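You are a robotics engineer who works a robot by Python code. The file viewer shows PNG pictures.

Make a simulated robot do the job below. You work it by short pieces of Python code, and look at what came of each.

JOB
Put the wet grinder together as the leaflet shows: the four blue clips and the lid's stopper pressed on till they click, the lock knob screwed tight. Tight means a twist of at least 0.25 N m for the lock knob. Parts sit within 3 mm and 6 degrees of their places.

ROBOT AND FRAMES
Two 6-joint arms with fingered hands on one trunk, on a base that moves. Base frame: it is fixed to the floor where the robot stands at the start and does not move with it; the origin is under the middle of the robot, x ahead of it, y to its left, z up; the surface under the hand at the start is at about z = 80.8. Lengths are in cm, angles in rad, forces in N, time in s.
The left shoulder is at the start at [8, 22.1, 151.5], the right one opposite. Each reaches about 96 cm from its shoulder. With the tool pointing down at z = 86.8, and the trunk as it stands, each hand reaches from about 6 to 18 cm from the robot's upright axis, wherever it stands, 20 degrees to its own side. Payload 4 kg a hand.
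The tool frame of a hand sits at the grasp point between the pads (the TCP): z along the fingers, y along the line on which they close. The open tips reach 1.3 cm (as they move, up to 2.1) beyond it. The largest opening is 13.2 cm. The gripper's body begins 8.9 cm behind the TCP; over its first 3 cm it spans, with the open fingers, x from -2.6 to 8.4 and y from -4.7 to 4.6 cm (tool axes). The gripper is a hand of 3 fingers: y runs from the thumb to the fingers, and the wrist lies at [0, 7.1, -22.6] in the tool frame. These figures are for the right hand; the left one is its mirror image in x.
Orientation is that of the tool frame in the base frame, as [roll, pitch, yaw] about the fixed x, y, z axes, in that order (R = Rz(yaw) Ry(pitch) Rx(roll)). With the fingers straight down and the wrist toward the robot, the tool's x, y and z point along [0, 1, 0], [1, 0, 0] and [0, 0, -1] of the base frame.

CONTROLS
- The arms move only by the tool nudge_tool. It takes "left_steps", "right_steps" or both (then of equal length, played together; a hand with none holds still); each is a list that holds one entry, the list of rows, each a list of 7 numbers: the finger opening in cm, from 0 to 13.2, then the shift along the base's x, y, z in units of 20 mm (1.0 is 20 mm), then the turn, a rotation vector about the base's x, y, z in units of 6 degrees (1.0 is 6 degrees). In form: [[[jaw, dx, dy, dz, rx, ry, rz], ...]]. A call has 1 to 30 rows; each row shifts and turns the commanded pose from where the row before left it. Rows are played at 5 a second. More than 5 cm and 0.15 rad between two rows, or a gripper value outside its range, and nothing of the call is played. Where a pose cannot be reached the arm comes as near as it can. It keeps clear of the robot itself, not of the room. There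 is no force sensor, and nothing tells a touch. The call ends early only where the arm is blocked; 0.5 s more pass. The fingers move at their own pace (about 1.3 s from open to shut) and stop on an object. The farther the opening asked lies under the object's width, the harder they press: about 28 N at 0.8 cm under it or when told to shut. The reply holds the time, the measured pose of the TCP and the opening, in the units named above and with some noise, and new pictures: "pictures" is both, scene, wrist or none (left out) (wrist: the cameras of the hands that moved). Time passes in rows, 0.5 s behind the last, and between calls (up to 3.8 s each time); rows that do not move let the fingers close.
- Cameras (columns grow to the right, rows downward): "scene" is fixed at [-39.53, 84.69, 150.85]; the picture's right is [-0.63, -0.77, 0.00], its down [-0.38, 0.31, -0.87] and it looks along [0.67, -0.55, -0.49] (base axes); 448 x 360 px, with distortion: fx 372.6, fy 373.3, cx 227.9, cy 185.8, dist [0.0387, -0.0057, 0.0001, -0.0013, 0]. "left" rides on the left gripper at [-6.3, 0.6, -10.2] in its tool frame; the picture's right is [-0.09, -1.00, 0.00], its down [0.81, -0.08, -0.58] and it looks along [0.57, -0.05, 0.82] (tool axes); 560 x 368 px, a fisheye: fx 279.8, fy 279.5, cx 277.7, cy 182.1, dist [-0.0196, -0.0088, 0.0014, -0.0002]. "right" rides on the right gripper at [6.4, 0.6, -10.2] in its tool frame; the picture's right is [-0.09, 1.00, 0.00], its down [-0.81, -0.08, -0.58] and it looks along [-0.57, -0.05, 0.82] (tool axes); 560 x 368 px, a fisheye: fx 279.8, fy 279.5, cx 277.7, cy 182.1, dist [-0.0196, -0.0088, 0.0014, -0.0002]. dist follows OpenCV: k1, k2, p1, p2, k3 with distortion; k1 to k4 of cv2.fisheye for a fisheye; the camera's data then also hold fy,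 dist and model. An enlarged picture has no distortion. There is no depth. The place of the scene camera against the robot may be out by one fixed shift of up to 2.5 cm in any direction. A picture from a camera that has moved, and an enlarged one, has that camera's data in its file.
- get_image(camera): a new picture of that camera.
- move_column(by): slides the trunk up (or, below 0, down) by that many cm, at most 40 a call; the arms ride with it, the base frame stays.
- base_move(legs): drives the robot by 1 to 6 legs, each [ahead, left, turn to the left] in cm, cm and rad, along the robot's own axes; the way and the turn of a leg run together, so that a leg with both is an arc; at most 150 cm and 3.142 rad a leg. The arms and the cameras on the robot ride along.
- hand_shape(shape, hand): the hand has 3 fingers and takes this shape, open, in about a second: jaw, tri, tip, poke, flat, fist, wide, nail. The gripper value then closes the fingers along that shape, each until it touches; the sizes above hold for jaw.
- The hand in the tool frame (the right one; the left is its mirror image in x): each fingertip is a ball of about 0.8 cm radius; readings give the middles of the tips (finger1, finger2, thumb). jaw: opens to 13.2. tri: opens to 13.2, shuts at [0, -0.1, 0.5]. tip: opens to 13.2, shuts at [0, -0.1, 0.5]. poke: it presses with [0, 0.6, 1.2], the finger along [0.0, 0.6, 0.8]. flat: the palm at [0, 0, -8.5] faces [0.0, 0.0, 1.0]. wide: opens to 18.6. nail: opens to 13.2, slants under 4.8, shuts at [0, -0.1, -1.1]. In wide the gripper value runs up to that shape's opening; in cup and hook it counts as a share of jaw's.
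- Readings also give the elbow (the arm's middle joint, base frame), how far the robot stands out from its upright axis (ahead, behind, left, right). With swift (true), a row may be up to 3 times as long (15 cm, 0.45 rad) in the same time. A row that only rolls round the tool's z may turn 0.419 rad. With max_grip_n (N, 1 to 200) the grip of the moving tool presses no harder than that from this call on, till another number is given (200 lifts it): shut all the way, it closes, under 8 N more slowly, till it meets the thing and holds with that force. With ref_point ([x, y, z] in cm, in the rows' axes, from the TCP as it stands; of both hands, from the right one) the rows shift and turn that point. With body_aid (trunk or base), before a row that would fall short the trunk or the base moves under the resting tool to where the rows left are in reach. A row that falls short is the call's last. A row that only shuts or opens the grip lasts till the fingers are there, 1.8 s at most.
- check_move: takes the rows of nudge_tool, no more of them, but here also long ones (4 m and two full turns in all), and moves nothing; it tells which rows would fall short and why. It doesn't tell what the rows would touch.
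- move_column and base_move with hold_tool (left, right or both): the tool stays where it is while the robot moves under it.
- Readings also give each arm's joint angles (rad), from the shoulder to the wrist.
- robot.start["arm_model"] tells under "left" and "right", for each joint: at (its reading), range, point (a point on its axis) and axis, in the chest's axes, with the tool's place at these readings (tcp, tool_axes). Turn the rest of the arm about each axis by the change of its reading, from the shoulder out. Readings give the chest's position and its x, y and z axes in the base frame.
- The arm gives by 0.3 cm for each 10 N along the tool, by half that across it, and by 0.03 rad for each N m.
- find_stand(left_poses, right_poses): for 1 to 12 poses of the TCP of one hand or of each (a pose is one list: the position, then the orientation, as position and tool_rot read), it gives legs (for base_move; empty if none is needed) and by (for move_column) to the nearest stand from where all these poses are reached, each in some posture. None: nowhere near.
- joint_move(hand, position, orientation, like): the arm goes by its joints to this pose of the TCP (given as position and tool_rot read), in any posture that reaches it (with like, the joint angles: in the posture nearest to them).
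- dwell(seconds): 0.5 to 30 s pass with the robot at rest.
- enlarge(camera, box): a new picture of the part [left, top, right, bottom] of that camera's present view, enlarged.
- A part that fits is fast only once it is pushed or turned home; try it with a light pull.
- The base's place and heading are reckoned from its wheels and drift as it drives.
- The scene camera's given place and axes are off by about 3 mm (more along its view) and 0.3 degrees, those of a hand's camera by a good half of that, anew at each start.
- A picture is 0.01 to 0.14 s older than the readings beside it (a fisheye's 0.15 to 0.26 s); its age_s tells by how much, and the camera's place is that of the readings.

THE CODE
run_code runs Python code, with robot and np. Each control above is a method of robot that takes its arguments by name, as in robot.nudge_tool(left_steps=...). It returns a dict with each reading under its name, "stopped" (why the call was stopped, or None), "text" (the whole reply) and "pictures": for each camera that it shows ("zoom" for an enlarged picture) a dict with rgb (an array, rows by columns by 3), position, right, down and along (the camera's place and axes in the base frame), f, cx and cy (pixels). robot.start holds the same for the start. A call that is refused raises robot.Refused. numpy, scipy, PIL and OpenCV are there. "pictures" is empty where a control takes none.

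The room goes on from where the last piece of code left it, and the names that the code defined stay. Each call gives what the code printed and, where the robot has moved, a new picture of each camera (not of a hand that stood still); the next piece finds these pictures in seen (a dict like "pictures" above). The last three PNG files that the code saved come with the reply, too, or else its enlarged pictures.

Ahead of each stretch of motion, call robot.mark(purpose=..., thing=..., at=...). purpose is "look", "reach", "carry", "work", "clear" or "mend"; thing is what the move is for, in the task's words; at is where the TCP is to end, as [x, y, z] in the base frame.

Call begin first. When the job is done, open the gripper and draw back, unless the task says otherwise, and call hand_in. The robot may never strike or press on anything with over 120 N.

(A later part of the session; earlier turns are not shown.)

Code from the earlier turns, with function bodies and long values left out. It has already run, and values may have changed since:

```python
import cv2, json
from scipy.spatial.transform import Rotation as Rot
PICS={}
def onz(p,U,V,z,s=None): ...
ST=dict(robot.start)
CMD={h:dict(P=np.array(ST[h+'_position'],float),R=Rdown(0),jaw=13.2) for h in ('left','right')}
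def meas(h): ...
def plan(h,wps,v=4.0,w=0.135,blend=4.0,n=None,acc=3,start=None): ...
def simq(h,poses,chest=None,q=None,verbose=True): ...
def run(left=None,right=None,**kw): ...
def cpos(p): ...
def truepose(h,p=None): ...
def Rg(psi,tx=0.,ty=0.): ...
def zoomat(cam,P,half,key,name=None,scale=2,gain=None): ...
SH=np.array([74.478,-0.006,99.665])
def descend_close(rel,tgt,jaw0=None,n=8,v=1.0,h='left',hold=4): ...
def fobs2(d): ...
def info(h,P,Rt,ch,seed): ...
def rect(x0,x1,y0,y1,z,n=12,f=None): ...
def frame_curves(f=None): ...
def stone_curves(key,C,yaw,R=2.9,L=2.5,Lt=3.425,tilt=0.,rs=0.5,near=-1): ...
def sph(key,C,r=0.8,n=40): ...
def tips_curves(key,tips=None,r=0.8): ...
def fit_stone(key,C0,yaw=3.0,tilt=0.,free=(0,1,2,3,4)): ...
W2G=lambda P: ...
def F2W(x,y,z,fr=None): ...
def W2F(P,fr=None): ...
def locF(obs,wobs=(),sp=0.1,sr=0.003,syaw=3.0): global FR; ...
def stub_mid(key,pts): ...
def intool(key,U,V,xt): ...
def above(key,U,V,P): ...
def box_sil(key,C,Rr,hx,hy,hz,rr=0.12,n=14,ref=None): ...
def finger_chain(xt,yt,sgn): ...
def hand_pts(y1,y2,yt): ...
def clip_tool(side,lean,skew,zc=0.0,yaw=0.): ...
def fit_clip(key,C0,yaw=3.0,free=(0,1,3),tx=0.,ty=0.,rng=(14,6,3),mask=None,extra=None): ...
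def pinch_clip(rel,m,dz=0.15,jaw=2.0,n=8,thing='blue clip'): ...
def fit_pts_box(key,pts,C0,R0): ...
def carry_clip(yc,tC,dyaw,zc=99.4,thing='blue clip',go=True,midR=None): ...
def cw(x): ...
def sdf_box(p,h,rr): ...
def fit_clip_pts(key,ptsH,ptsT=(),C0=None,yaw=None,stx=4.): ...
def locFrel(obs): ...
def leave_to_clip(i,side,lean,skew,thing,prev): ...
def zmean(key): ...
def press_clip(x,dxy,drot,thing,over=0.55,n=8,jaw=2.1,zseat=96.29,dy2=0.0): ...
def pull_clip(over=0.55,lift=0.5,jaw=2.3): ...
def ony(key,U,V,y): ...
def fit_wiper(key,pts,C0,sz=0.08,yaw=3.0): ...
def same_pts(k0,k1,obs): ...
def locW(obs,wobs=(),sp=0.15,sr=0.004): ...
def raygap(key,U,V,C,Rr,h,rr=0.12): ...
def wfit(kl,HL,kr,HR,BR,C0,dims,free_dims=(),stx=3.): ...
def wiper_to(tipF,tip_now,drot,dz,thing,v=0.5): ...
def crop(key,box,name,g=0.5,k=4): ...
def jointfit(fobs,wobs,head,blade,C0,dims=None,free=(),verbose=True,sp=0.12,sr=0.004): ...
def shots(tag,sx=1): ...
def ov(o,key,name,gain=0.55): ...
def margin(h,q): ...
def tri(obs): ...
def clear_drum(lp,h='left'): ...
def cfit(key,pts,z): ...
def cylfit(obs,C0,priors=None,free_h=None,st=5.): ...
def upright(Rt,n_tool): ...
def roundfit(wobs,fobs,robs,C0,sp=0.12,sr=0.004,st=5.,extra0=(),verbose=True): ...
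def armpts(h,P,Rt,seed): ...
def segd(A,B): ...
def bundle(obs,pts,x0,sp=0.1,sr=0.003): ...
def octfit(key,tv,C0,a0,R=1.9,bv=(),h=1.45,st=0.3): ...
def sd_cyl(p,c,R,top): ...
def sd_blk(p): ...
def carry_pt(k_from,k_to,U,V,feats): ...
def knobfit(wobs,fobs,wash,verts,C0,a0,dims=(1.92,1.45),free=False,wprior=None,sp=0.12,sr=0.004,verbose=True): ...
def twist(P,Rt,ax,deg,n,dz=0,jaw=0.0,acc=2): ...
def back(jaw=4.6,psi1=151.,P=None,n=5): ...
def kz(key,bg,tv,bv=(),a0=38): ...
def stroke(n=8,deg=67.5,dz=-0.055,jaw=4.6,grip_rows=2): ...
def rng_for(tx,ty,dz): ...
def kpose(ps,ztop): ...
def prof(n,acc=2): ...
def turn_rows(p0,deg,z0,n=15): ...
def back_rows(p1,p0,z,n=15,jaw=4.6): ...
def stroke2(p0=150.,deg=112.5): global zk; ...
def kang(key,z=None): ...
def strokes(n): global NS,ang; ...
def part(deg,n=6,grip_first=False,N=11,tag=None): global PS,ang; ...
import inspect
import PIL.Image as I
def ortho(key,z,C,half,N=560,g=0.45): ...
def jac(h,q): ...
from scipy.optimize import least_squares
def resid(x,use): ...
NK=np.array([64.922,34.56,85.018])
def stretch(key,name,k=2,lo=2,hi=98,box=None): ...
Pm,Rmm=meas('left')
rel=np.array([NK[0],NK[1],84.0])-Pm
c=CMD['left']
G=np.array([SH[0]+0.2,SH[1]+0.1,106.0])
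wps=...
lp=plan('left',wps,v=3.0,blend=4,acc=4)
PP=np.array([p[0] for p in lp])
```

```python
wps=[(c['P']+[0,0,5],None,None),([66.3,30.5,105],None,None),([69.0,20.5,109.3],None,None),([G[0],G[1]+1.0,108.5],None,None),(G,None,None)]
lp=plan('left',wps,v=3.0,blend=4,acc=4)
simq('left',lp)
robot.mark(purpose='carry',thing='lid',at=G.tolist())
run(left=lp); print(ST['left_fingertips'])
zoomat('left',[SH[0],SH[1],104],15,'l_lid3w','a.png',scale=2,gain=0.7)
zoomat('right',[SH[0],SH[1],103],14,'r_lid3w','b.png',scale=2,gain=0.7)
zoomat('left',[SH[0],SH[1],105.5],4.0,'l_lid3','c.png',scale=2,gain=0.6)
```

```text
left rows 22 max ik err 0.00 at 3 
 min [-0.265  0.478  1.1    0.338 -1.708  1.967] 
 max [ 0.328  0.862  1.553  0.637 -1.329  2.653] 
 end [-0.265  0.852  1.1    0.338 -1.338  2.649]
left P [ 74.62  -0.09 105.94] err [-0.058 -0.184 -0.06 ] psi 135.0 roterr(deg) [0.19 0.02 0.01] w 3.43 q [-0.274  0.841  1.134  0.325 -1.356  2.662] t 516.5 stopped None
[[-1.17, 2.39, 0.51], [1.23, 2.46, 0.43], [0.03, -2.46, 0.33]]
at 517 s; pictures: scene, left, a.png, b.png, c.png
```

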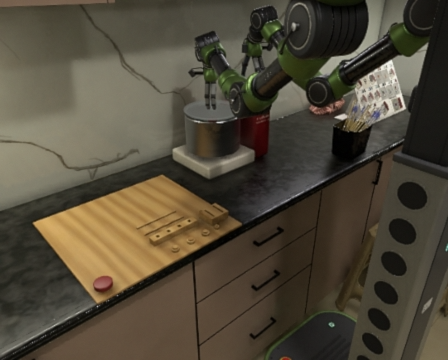

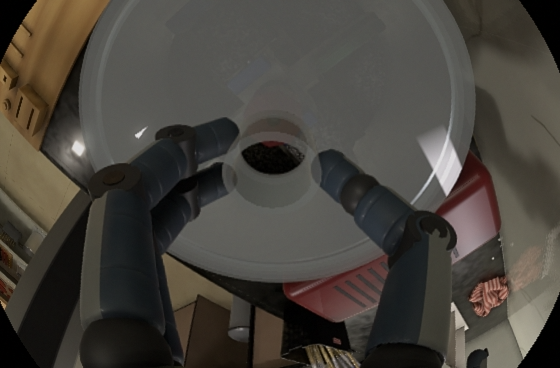

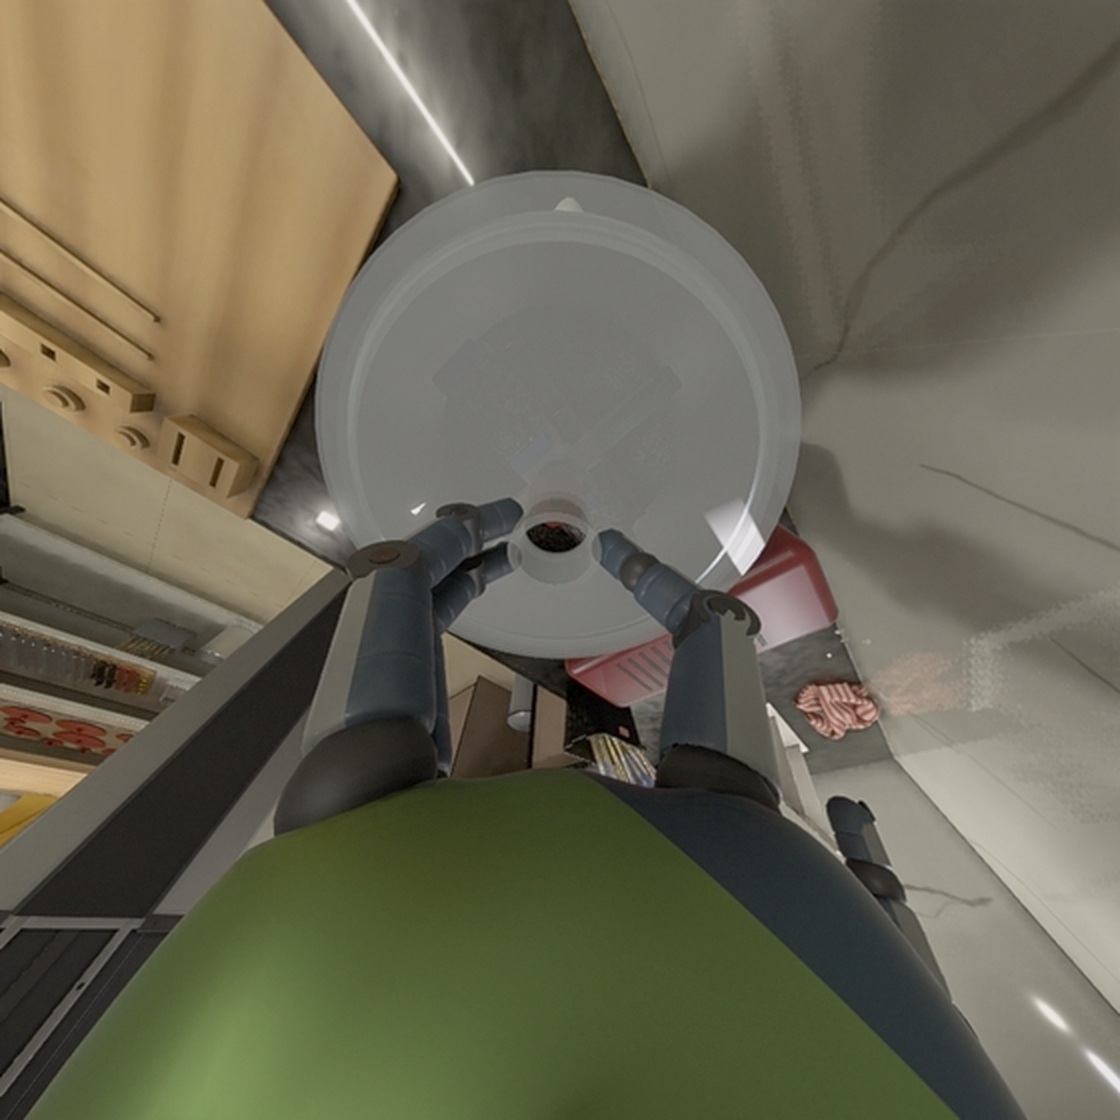

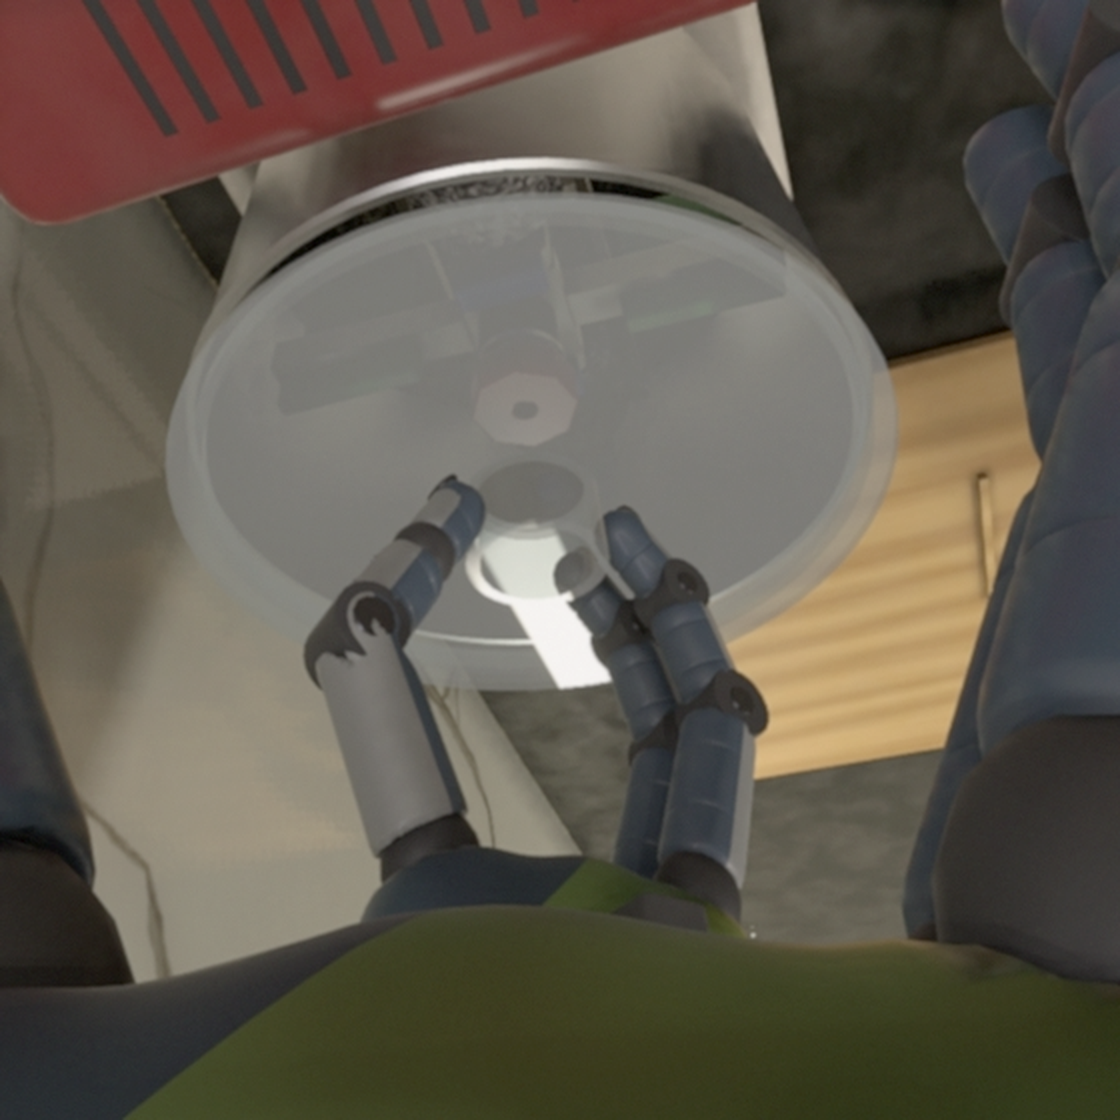

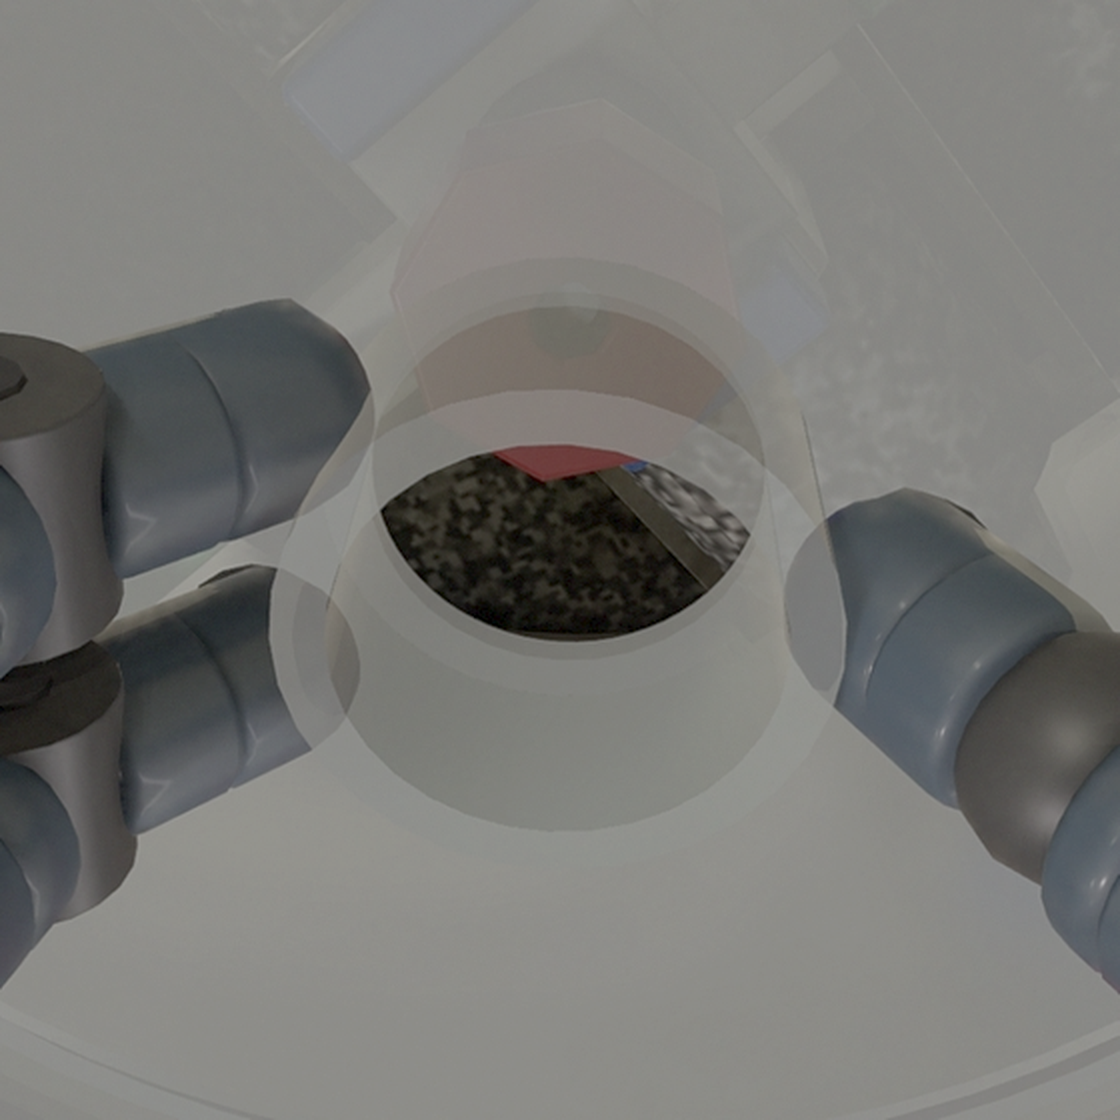

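```python
from scipy.ndimage import map_coordinates, gaussian_filter
def circ3(C,R,tx=0,ty=0,th=None):
    th=np.radians(np.arange(0,360,4)) if th is None else th
    Rt=Rot.from_rotvec(np.radians([tx,ty,0])).as_matrix()
    return np.array(C)+(Rt@np.c_[R*np.cos(th),R*np.sin(th),0*th].T).T
def projv(p,P):
    Q=np.atleast_2d(P)-cpos(p); w=Q@np.array(p['along']); return np.c_[p['cx']+p['f']*(Q@np.array(p['right']))/w,p['cy']+p['f']*(Q@np.array(p['down']))/w]
def edges(key,C,R,tx=0,ty=0,rng=4,sign=0,th=None,thr=2.0,sig=0.7):
    p=PICS[key]; a=255*(p['rgb']/255.)**0.6; a=np.stack([gaussian_filter(a[...,i],sig) for i in range(3)],-1)
    U=projv(p,circ3(C,R,tx,ty,th)); U2=projv(p,circ3(C,R+0.05,tx,ty,th)); out=[]
    T=np.gradient(U,axis=0); N=np.c_[-T[:,1],T[:,0]]; N/=np.linalg.norm(N,axis=1)[:,None]; N*=np.sign(((U2-U)*N).sum(1))[:,None]
    s=np.arange(-rng,rng+.01,0.25)
    for u,n in zip(U,N):
        if not(rng<u[0]<a.shape[1]-rng and rng<u[1]<a.shape[0]-rng): continue
        t=np.array([-n[1],n[0]]); pr=0
        for o in (-2,-1,0,1,2):
            q=u+o*t+s[:,None]*n; pr=pr+np.stack([map_coordinates(a[...,i],[q[:,1],q[:,0]],order=1) for i in range(3)],-1)/5
        g=np.gradient(pr,0.25,axis=0); m=np.linalg.norm(g,axis=1)/1.73 if sign==0 else sign*g.mean(1)
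        i=np.argmax(m)
        if m[i]>thr and 1<i<len(s)-2: out.append(u+s[i]*n)
    return np.array(out)
def cres(key,E,C,R,tx=0,ty=0):
    p=PICS[key]; U=projv(p,circ3(C,R,tx,ty,np.linspace(0,2*np.pi,721)))
    d=np.linalg.norm(E[:,None]-U[None,:-1],axis=2); i=d.argmin(1); T=U[i+1]-U[i]; T/=np.linalg.norm(T,axis=1)[:,None]; D=E-U[i]
    return D[:,0]*T[:,1]-D[:,1]*T[:,0]
def show(key,Es,name,g=0.6,curves=()):
    im=cv2.resize((255*(PICS[key]['rgb']/255.)**g).astype(np.uint8),None,fx=2,fy=2,interpolation=cv2.INTER_CUBIC)
    for E,col in zip(Es,[(0,255,0),(255,0,0),(0,0,255),(255,255,0)]):
        for u in E: cv2.circle(im,(int(round(2*u[0]+.5)),int(round(2*u[1]+.5))),2,col,-1)
    for c in curves: cv2.polylines(im,[(2*projv(PICS[key],c)+.5).round().astype(np.int32)],True,(255,0,255),1)
    I.fromarray(im).save(name)
Pm,Rmm=meas('left'); C0=Pm+Rmm@[0,0.08,1.84]; print(C0)
El=edges('l_lid3w',C0,11.12,rng=5); Er=edges('r_lid3w',C0,11.12,rng=7)
Ed=edges('k35rw',[SH[0],SH[1],102],10.85,rng=5)
Edl=edges('l_lid3w',[SH[0],SH[1],102],10.8,rng=4,sign=1,thr=0.8)
show('l_lid3w',[El,Edl],'a.png'); show('r_lid3w',[Er],'b.png',curves=[circ3(C0,11.12)]); show('k35rw',[Ed],'c.png',curves=[circ3([SH[0],SH[1],102],10.8),circ3([SH[0],SH[1],102],11.15)])
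```

```text
[ 74.563  -0.027 104.1  ]
at 517 s; pictures: a.png, b.png, c.png
```

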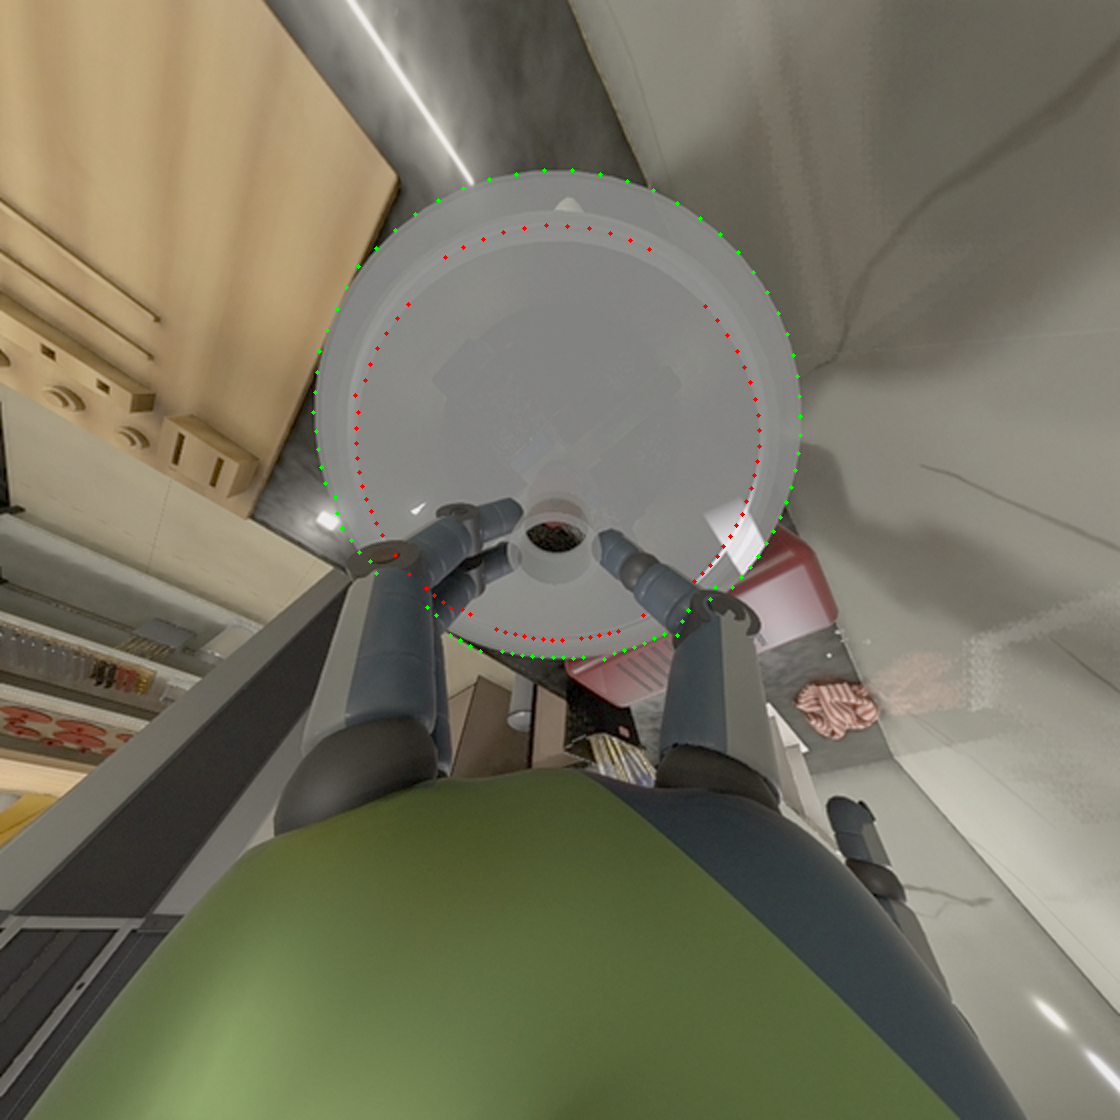

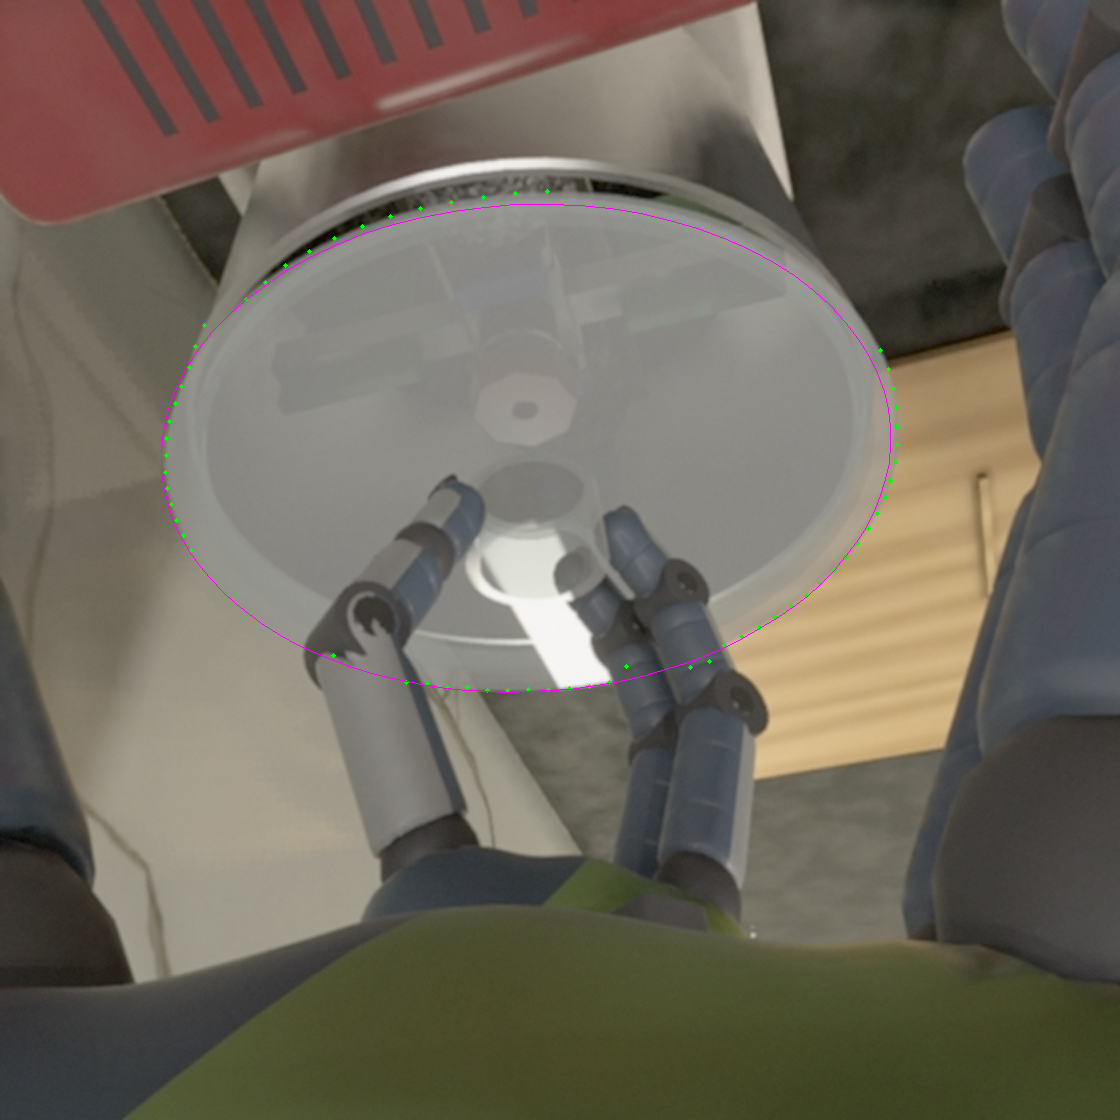

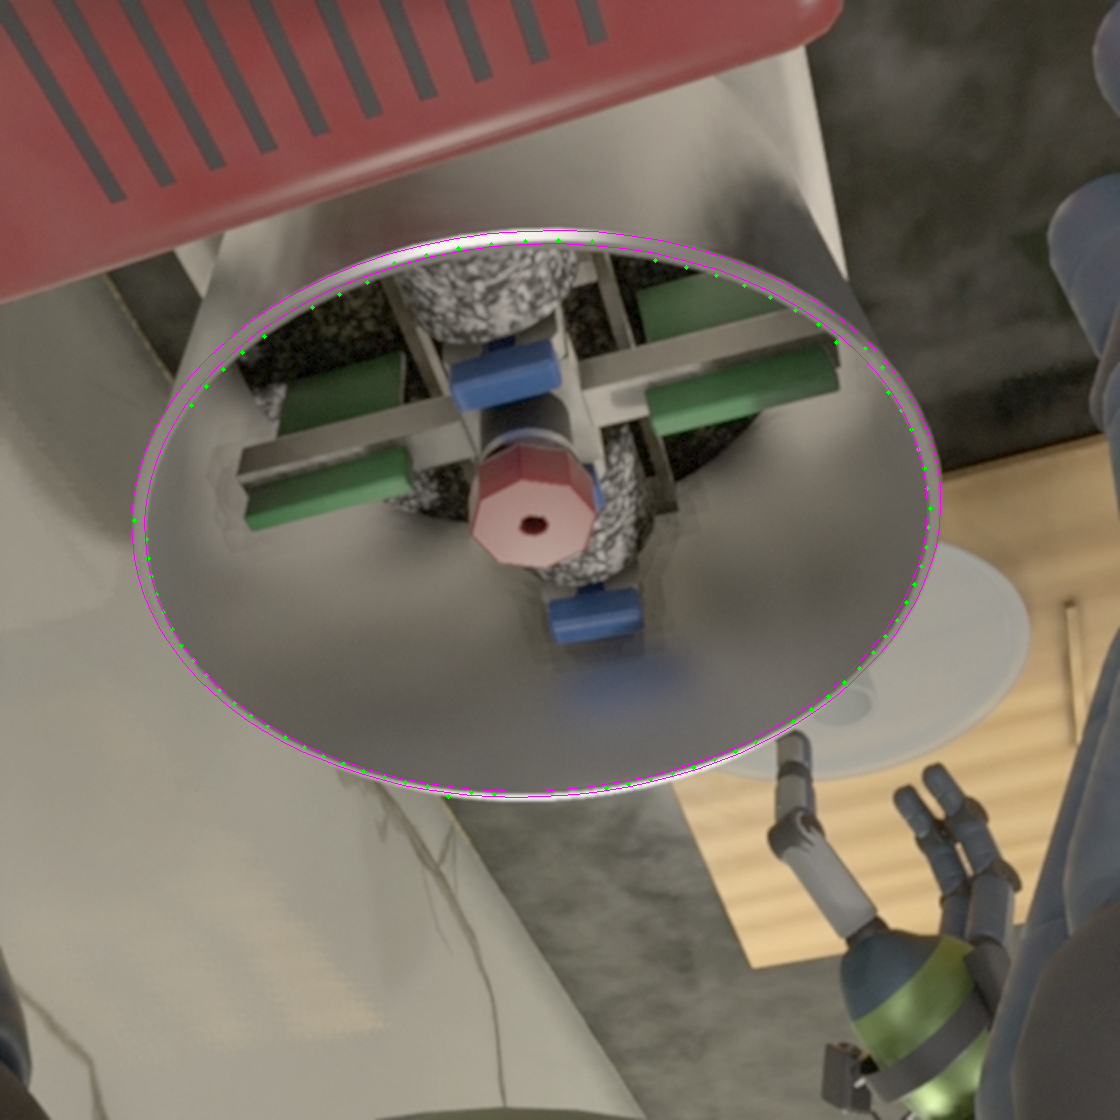

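```python
f=lambda x:cres('l_lid3w',El,x[:3],11.12,x[3],x[4])
s=least_squares(lambda x:np.r_[f(x)],np.r_[C0,0,0],loss='soft_l1',f_scale=0.3); print('lid L',s.x,np.median(np.abs(s.fun)))
s=least_squares(lambda x:cres('l_lid3w',El,x[:3],11.12),C0,loss='soft_l1',f_scale=0.3); print('lid L level',s.x,np.median(np.abs(s.fun)))
E2=edges('l_lid2w',[NK[0],NK[1],82.65],11.12,rng=5)
s=least_squares(lambda x:cres('l_lid2w',E2,x[:3],11.12,x[3],x[4]),np.r_[NK[:2],82.65,0,0],loss='soft_l1',f_scale=0.3); print('lid on board',s.x,np.median(np.abs(s.fun)))
p=PICS['l_lid3']
print('knob hole',onz(p,567,325,100.1,2), 'knob verts',np.mean([onz(p,u,v,100.1,2) for u,v in [(605,143),(547,482)]],0))
for z in (106.3,106.47,106.6):
    Q=np.array([onz(p,u,v,z,2) for u,v in [(560,390),(270,620),(847,650),(565,868),(312,750),(835,710)]]); 
    ss=least_squares(lambda x:np.hypot(Q[:,0]-x[0],Q[:,1]-x[1])-x[2],[74.5,0,2]); print(z,ss.x,np.abs(ss.fun).max())
zoomat('left',[SH[0]+7.7,SH[1]+7.7,103],3.0,'l_sk4',None); stretch('l_sk4','a.png',lo=5,hi=95)
zoomat('left',[SH[0]-7.7,SH[1]-7.7,103],3.0,'l_sk5',None); stretch('l_sk5','b.png',lo=35,hi=95)
zoomat('right',[SH[0],SH[1]-11,103],3.0,'r_sk',None); stretch('r_sk','c.png',lo=2,hi=98)
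```

```text
lid L [ 74.462   0.014 104.249  -0.158  -0.855] 0.19055816440868095
lid L level [ 74.558  -0.013 104.24 ] 0.33965374673297605
lid on board [65.03  34.549 82.555 -0.888  0.651] 0.3454991894123208
knob hole [ 74.341  -0.063 100.1  ] knob verts [ 74.413  -0.097 100.1  ]
106.3 [74.338 -0.143  2.147] 0.01985528940782011
106.47 [74.414 -0.058  2.11 ] 0.019516866363494145
106.6 [74.472  0.006  2.082] 0.019258077529263673
Traceback (most recent call last):
  File "code281", line 11, in <module>
    zoomat('left',[SH[0]+7.7,SH[1]+7.7,103],3.0,'l_sk4',None); stretch('l_sk4','a.png',lo=5,hi=95)
    ~~~~~~^^^^^^^^^^^^^^^^^^^^^^^^^^^^^^^^^^^^^^^^^^^^^^^^^^^
  File "code38", line 23, in zoomat
    q=zoom(cam,box,name,scale,key,gain)
  File "code6", line 9, in zoom
    z=robot.enlarge(camera=cam,box=[int(round(b)) for b in box]); p=dict(z['pictures']['zoom']); p['cam']=cam; p['s']=scale
Refused: -10 is not a number from 0 to 368
at 517 s; pictures: none, as the robot has not moved
```

```python
c=CMD['left']; G=c['P']+[-0.03,-0.02,-1.65]
robot.mark(purpose='carry',thing='lid',at=G.tolist())
run(left=plan('left',[(G,None,None)],v=0.5,acc=2)); print(ST['left_fingertips'])
zoomat('left',[SH[0],SH[1],102.4],15,'l_lid4w',None,scale=2,gain=0.7)
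Pm,Rmm=meas('left'); C0=Pm+Rmm@[0,0.08,1.72]; print(C0)
El=edges('l_lid4w',C0,11.12,rng=5)
s=least_squares(lambda x:cres('l_lid4w',El,x[:3],11.12,x[3],x[4]),np.r_[C0,0,0],loss='soft_l1',f_scale=0.3); print('lid L',s.x,np.median(np.abs(s.fun)))
show('l_lid4w',[El],'a.png')
zoomat('right',[SH[0],SH[1],103],14,'r_lid4w','b.png',scale=2,gain=0.7)
zoomat('scene',[SH[0],SH[1],102],14,'s_lid4','c.png',scale=2,gain=0.7)
```

```text
left P [ 74.63  -0.07 104.46] err [-0.018 -0.144  0.11 ] psi 135.0 roterr(deg) [0.19 0.02 0.01] w 3.43 q [-0.274  0.829  1.115  0.326 -1.326  2.651] t 517.9 stopped None
[[-1.17, 2.39, 0.51], [1.23, 2.46, 0.43], [0.03, -2.46, 0.33]]
[ 74.573  -0.008 102.74 ]
lid L [ 74.515  -0.007 102.743  -0.131  -0.576] 0.15138769415526557
at 518 s; pictures: scene, left, a.png, b.png, c.png
```

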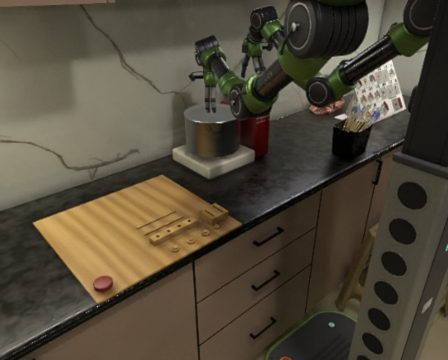

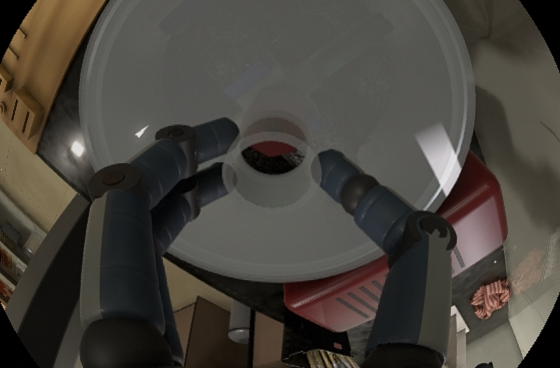

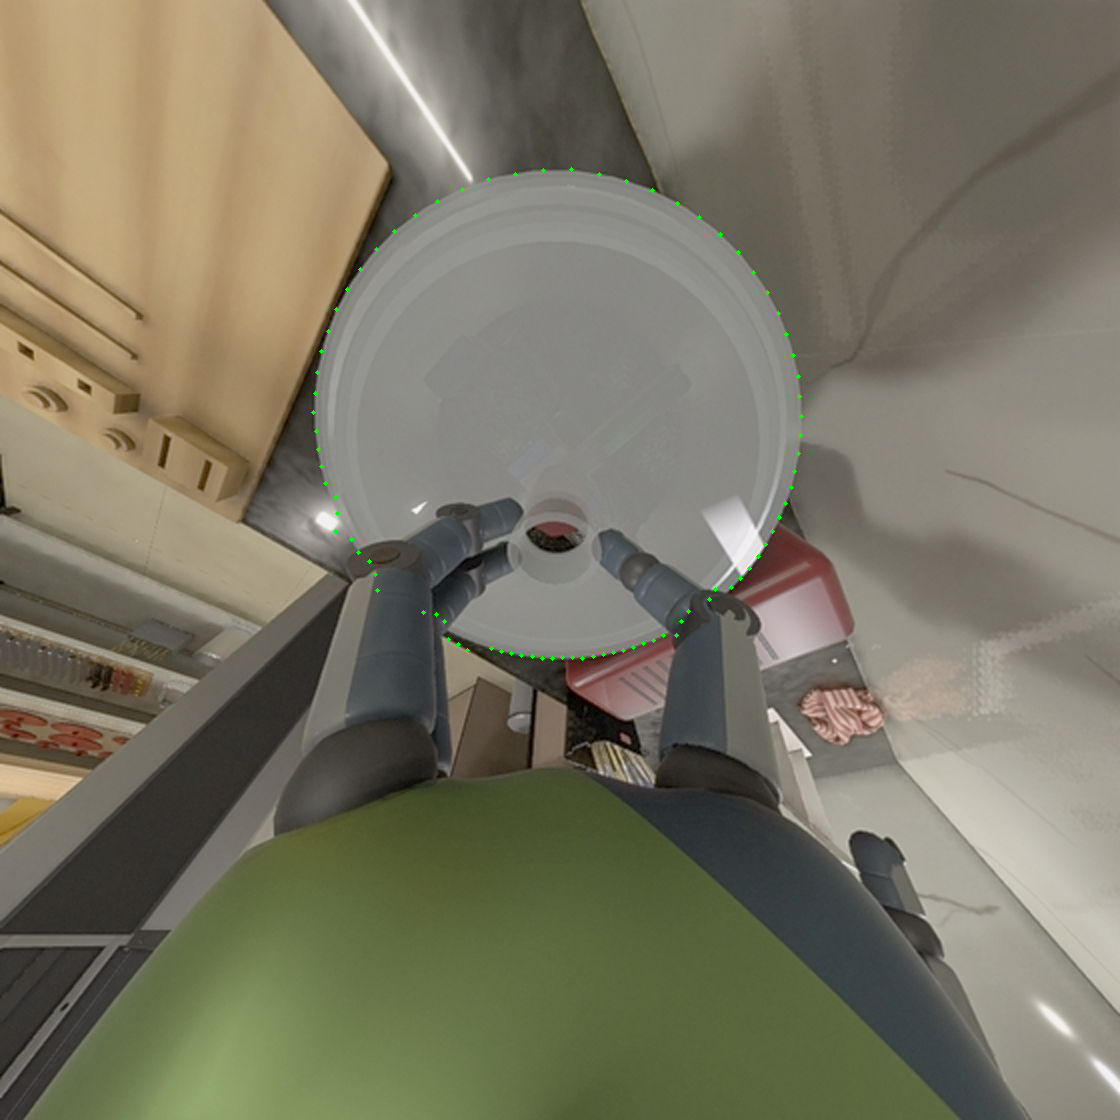

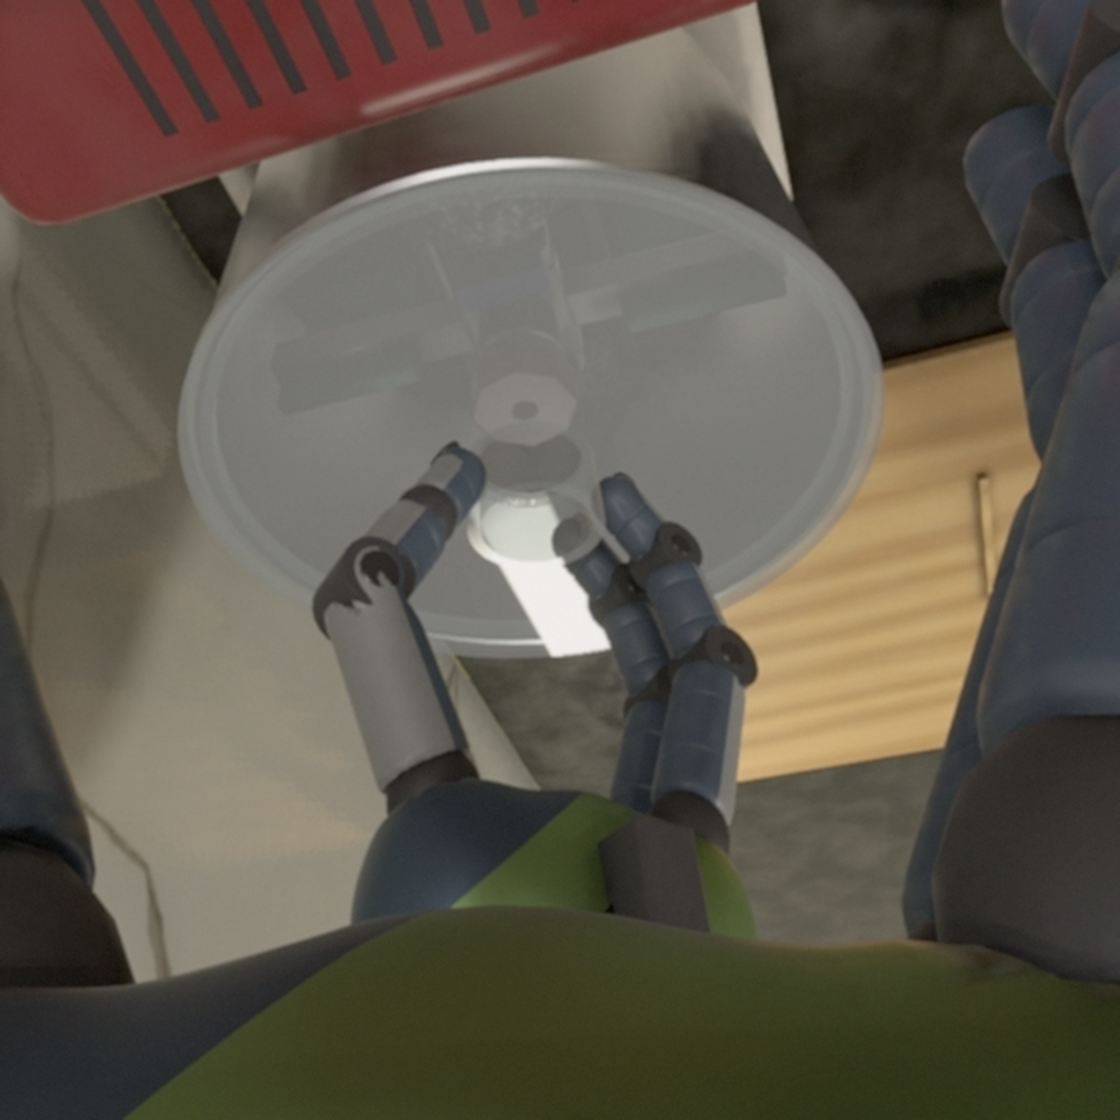

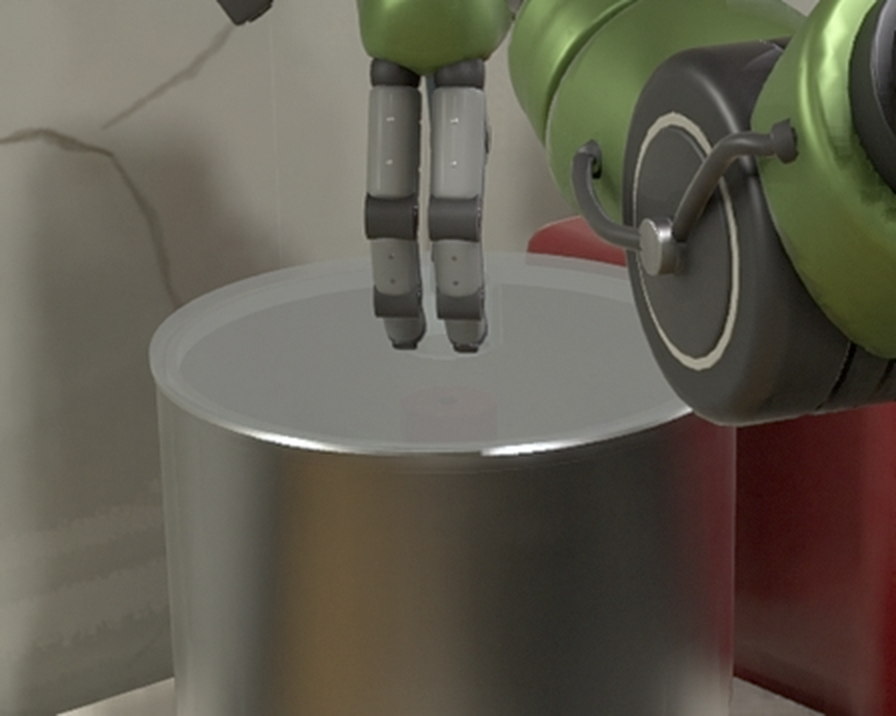

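```python
c=CMD['left']; G=c['P']+[0,0,-0.8]
robot.mark(purpose='work',thing='lid',at=G.tolist())
run(left=plan('left',[(G,None,None)],v=0.3,acc=2)); print(ST['left_fingertips'])
zoomat('left',[SH[0],SH[1],102.4],15,'l_lid5w',None,scale=2,gain=0.7)
Pm,Rmm=meas('left'); C0=Pm+Rmm@[0,0.08,1.72]; print(C0)
El=edges('l_lid5w',C0,11.12,rng=5)
s=least_squares(lambda x:cres('l_lid5w',El,x[:3],11.12,x[3],x[4]),np.r_[C0,0,0],loss='soft_l1',f_scale=0.3); print('lid L',s.x,np.median(np.abs(s.fun)))
zoomat('right',[SH[0],SH[1]-11,102],4,'r_sk5','a.png',scale=2,gain=0.7)
zoomat('right',[SH[0],SH[1],103],14,'r_lid5w','b.png',scale=2,gain=0.7)
zoomat('scene',[SH[0],SH[1],102],14,'s_lid5','c.png',scale=2,gain=0.7)
```

```text
left P [ 74.67  -0.09 104.31] err [ 0.022 -0.164  0.76 ] psi 135.1 roterr(deg) [ 0.14 -0.19  0.13] w 3.47 q [-0.274  0.831  1.103  0.326 -1.311  2.648] t 518.9 stopped None
[[-1.17, 2.39, 0.51], [1.23, 2.46, 0.43], [0.03, -2.46, 0.33]]
[ 74.619  -0.029 102.59 ]
lid L [ 74.326   0.091 102.713  -0.018  -0.036] 0.20966236326817933
at 519 s; pictures: scene, a.png, b.png, c.png
```

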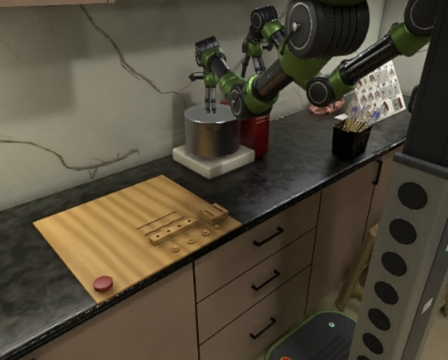

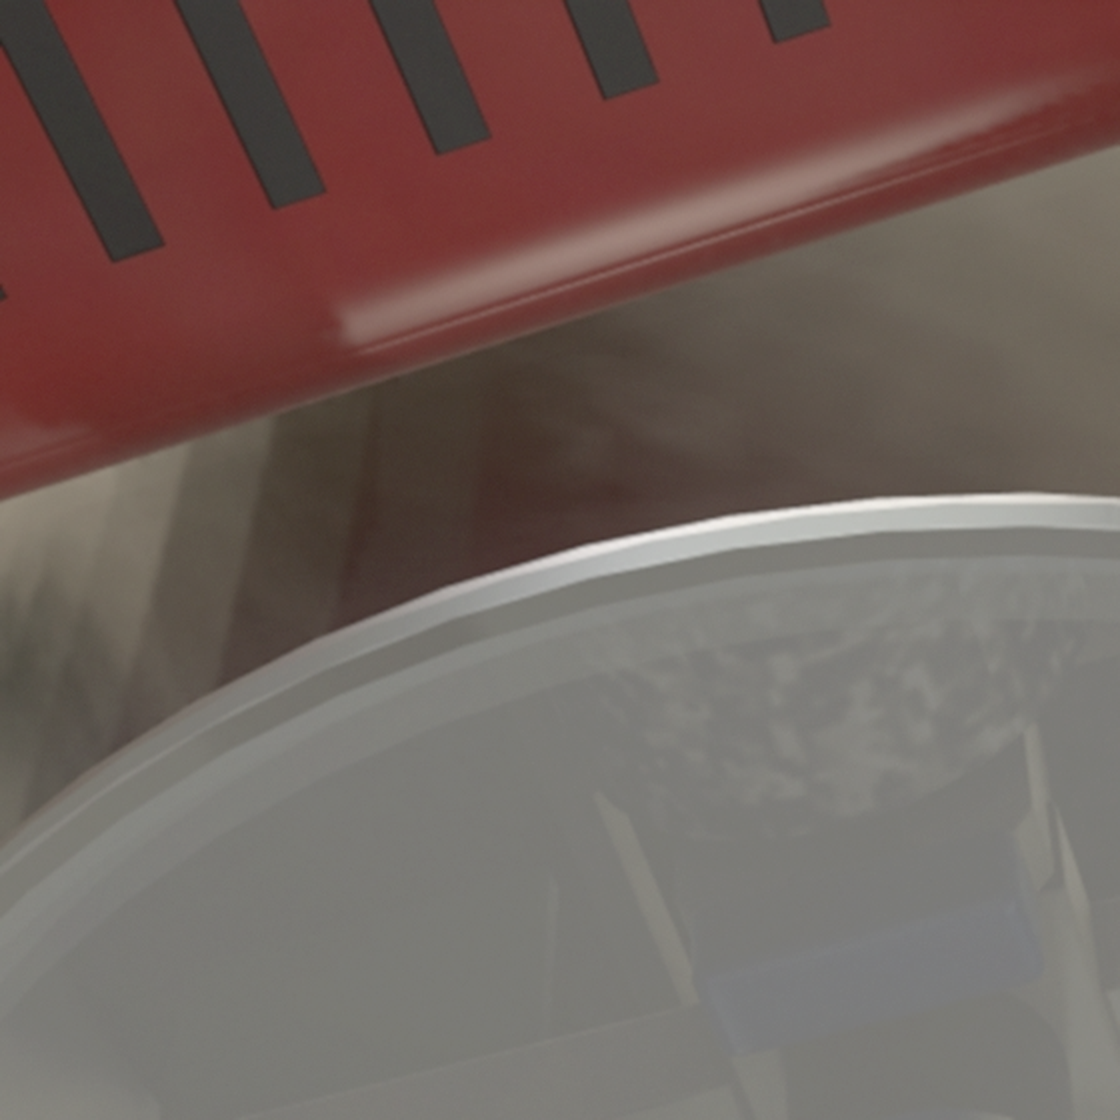

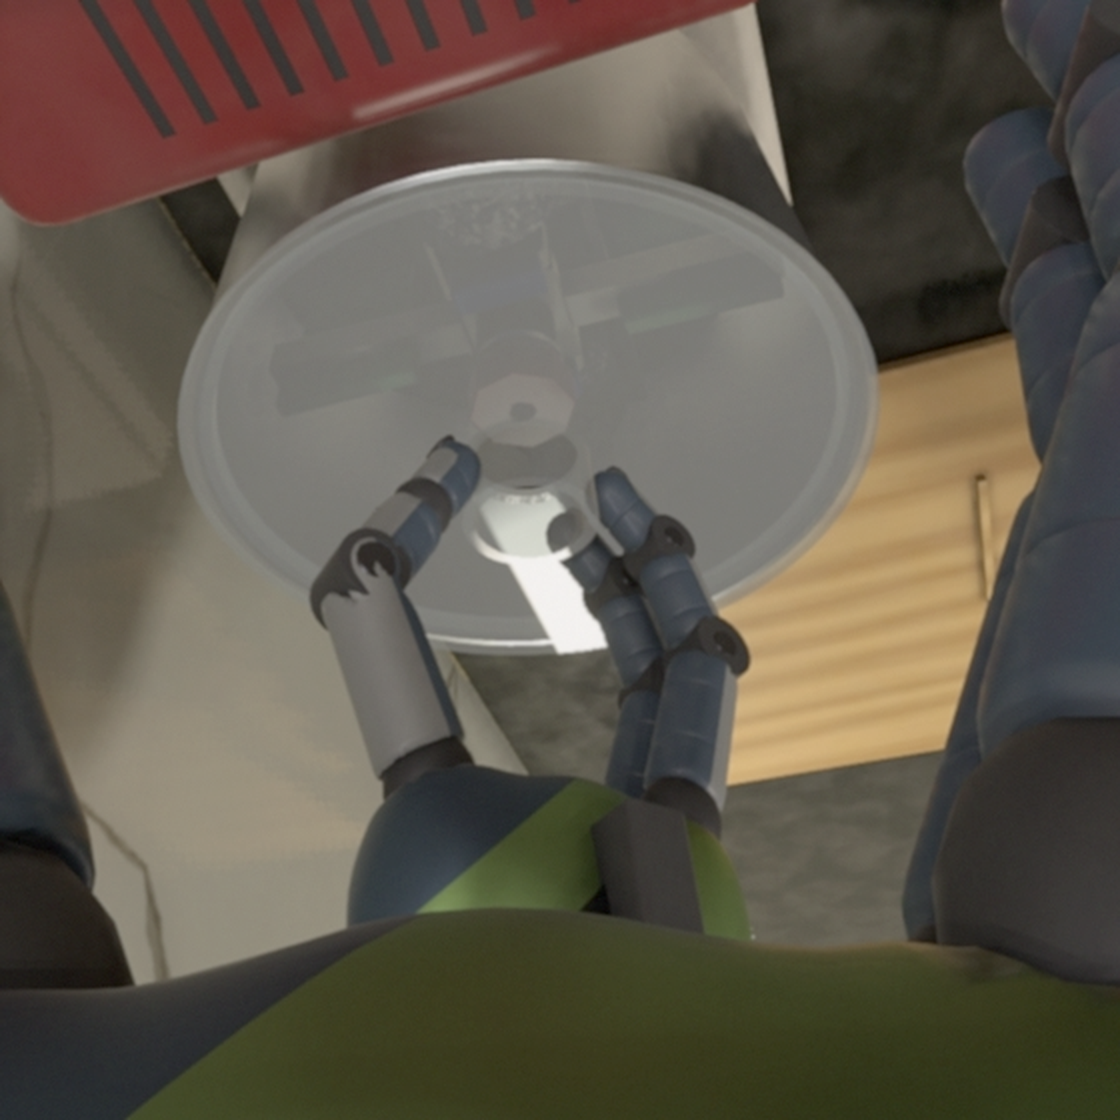

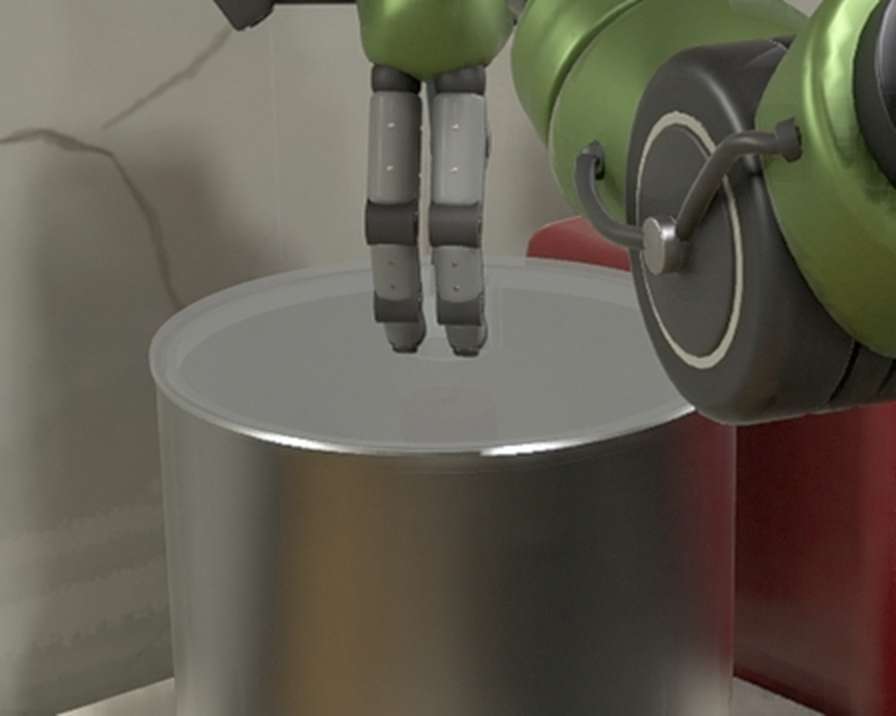

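```python
SP=np.array([33.7,65.3])
zoomat('scene',[SP[0],SP[1],82.5],5,'s_stop','a.png',scale=2,gain=0.7)
c=CMD['left']
st0=dict(P=c['P']+[0,0,0.65],R=c['R'],jaw=5.6)
for ps in (165,180,195):
    wps=[(c['P']+[0,0,5.0],None,6.0),([66,22,107],Rg(140),7.0),([44,54,95],Rg(ps-10),7.0),([SP[0],SP[1],91.5],Rg(ps),7.0),([SP[0],SP[1],87.5],Rg(ps),7.0)]
    lp=plan('left',wps,v=4.2,blend=6,start=st0); simq('left',lp)
```

```text
left rows 24 max ik err 0.00 at 20 
 min [-0.262  0.266  1.081  0.338 -1.758  1.812] 
 max [ 1.174  0.868  1.858  0.698 -1.324  2.657] 
 end [ 1.174  0.308  1.474  0.691 -1.65   1.812]
left rows 24 max ik err 0.00 at 20 
 min [-0.262  0.226  1.081  0.338 -1.697  2.033] 
 max [ 1.163  0.868  1.891  0.631 -1.324  2.657] 
 end [ 1.163  0.259  1.543  0.631 -1.502  2.033]
left rows 24 max ik err 0.00 at 20 
 min [-0.262  0.192  1.081  0.338 -1.681  2.272] 
 max [ 1.143  0.868  1.921  0.529 -1.324  2.657] 
 end [ 1.143  0.217  1.601  0.529 -1.364  2.272]
at 519 s; pictures: a.png
```

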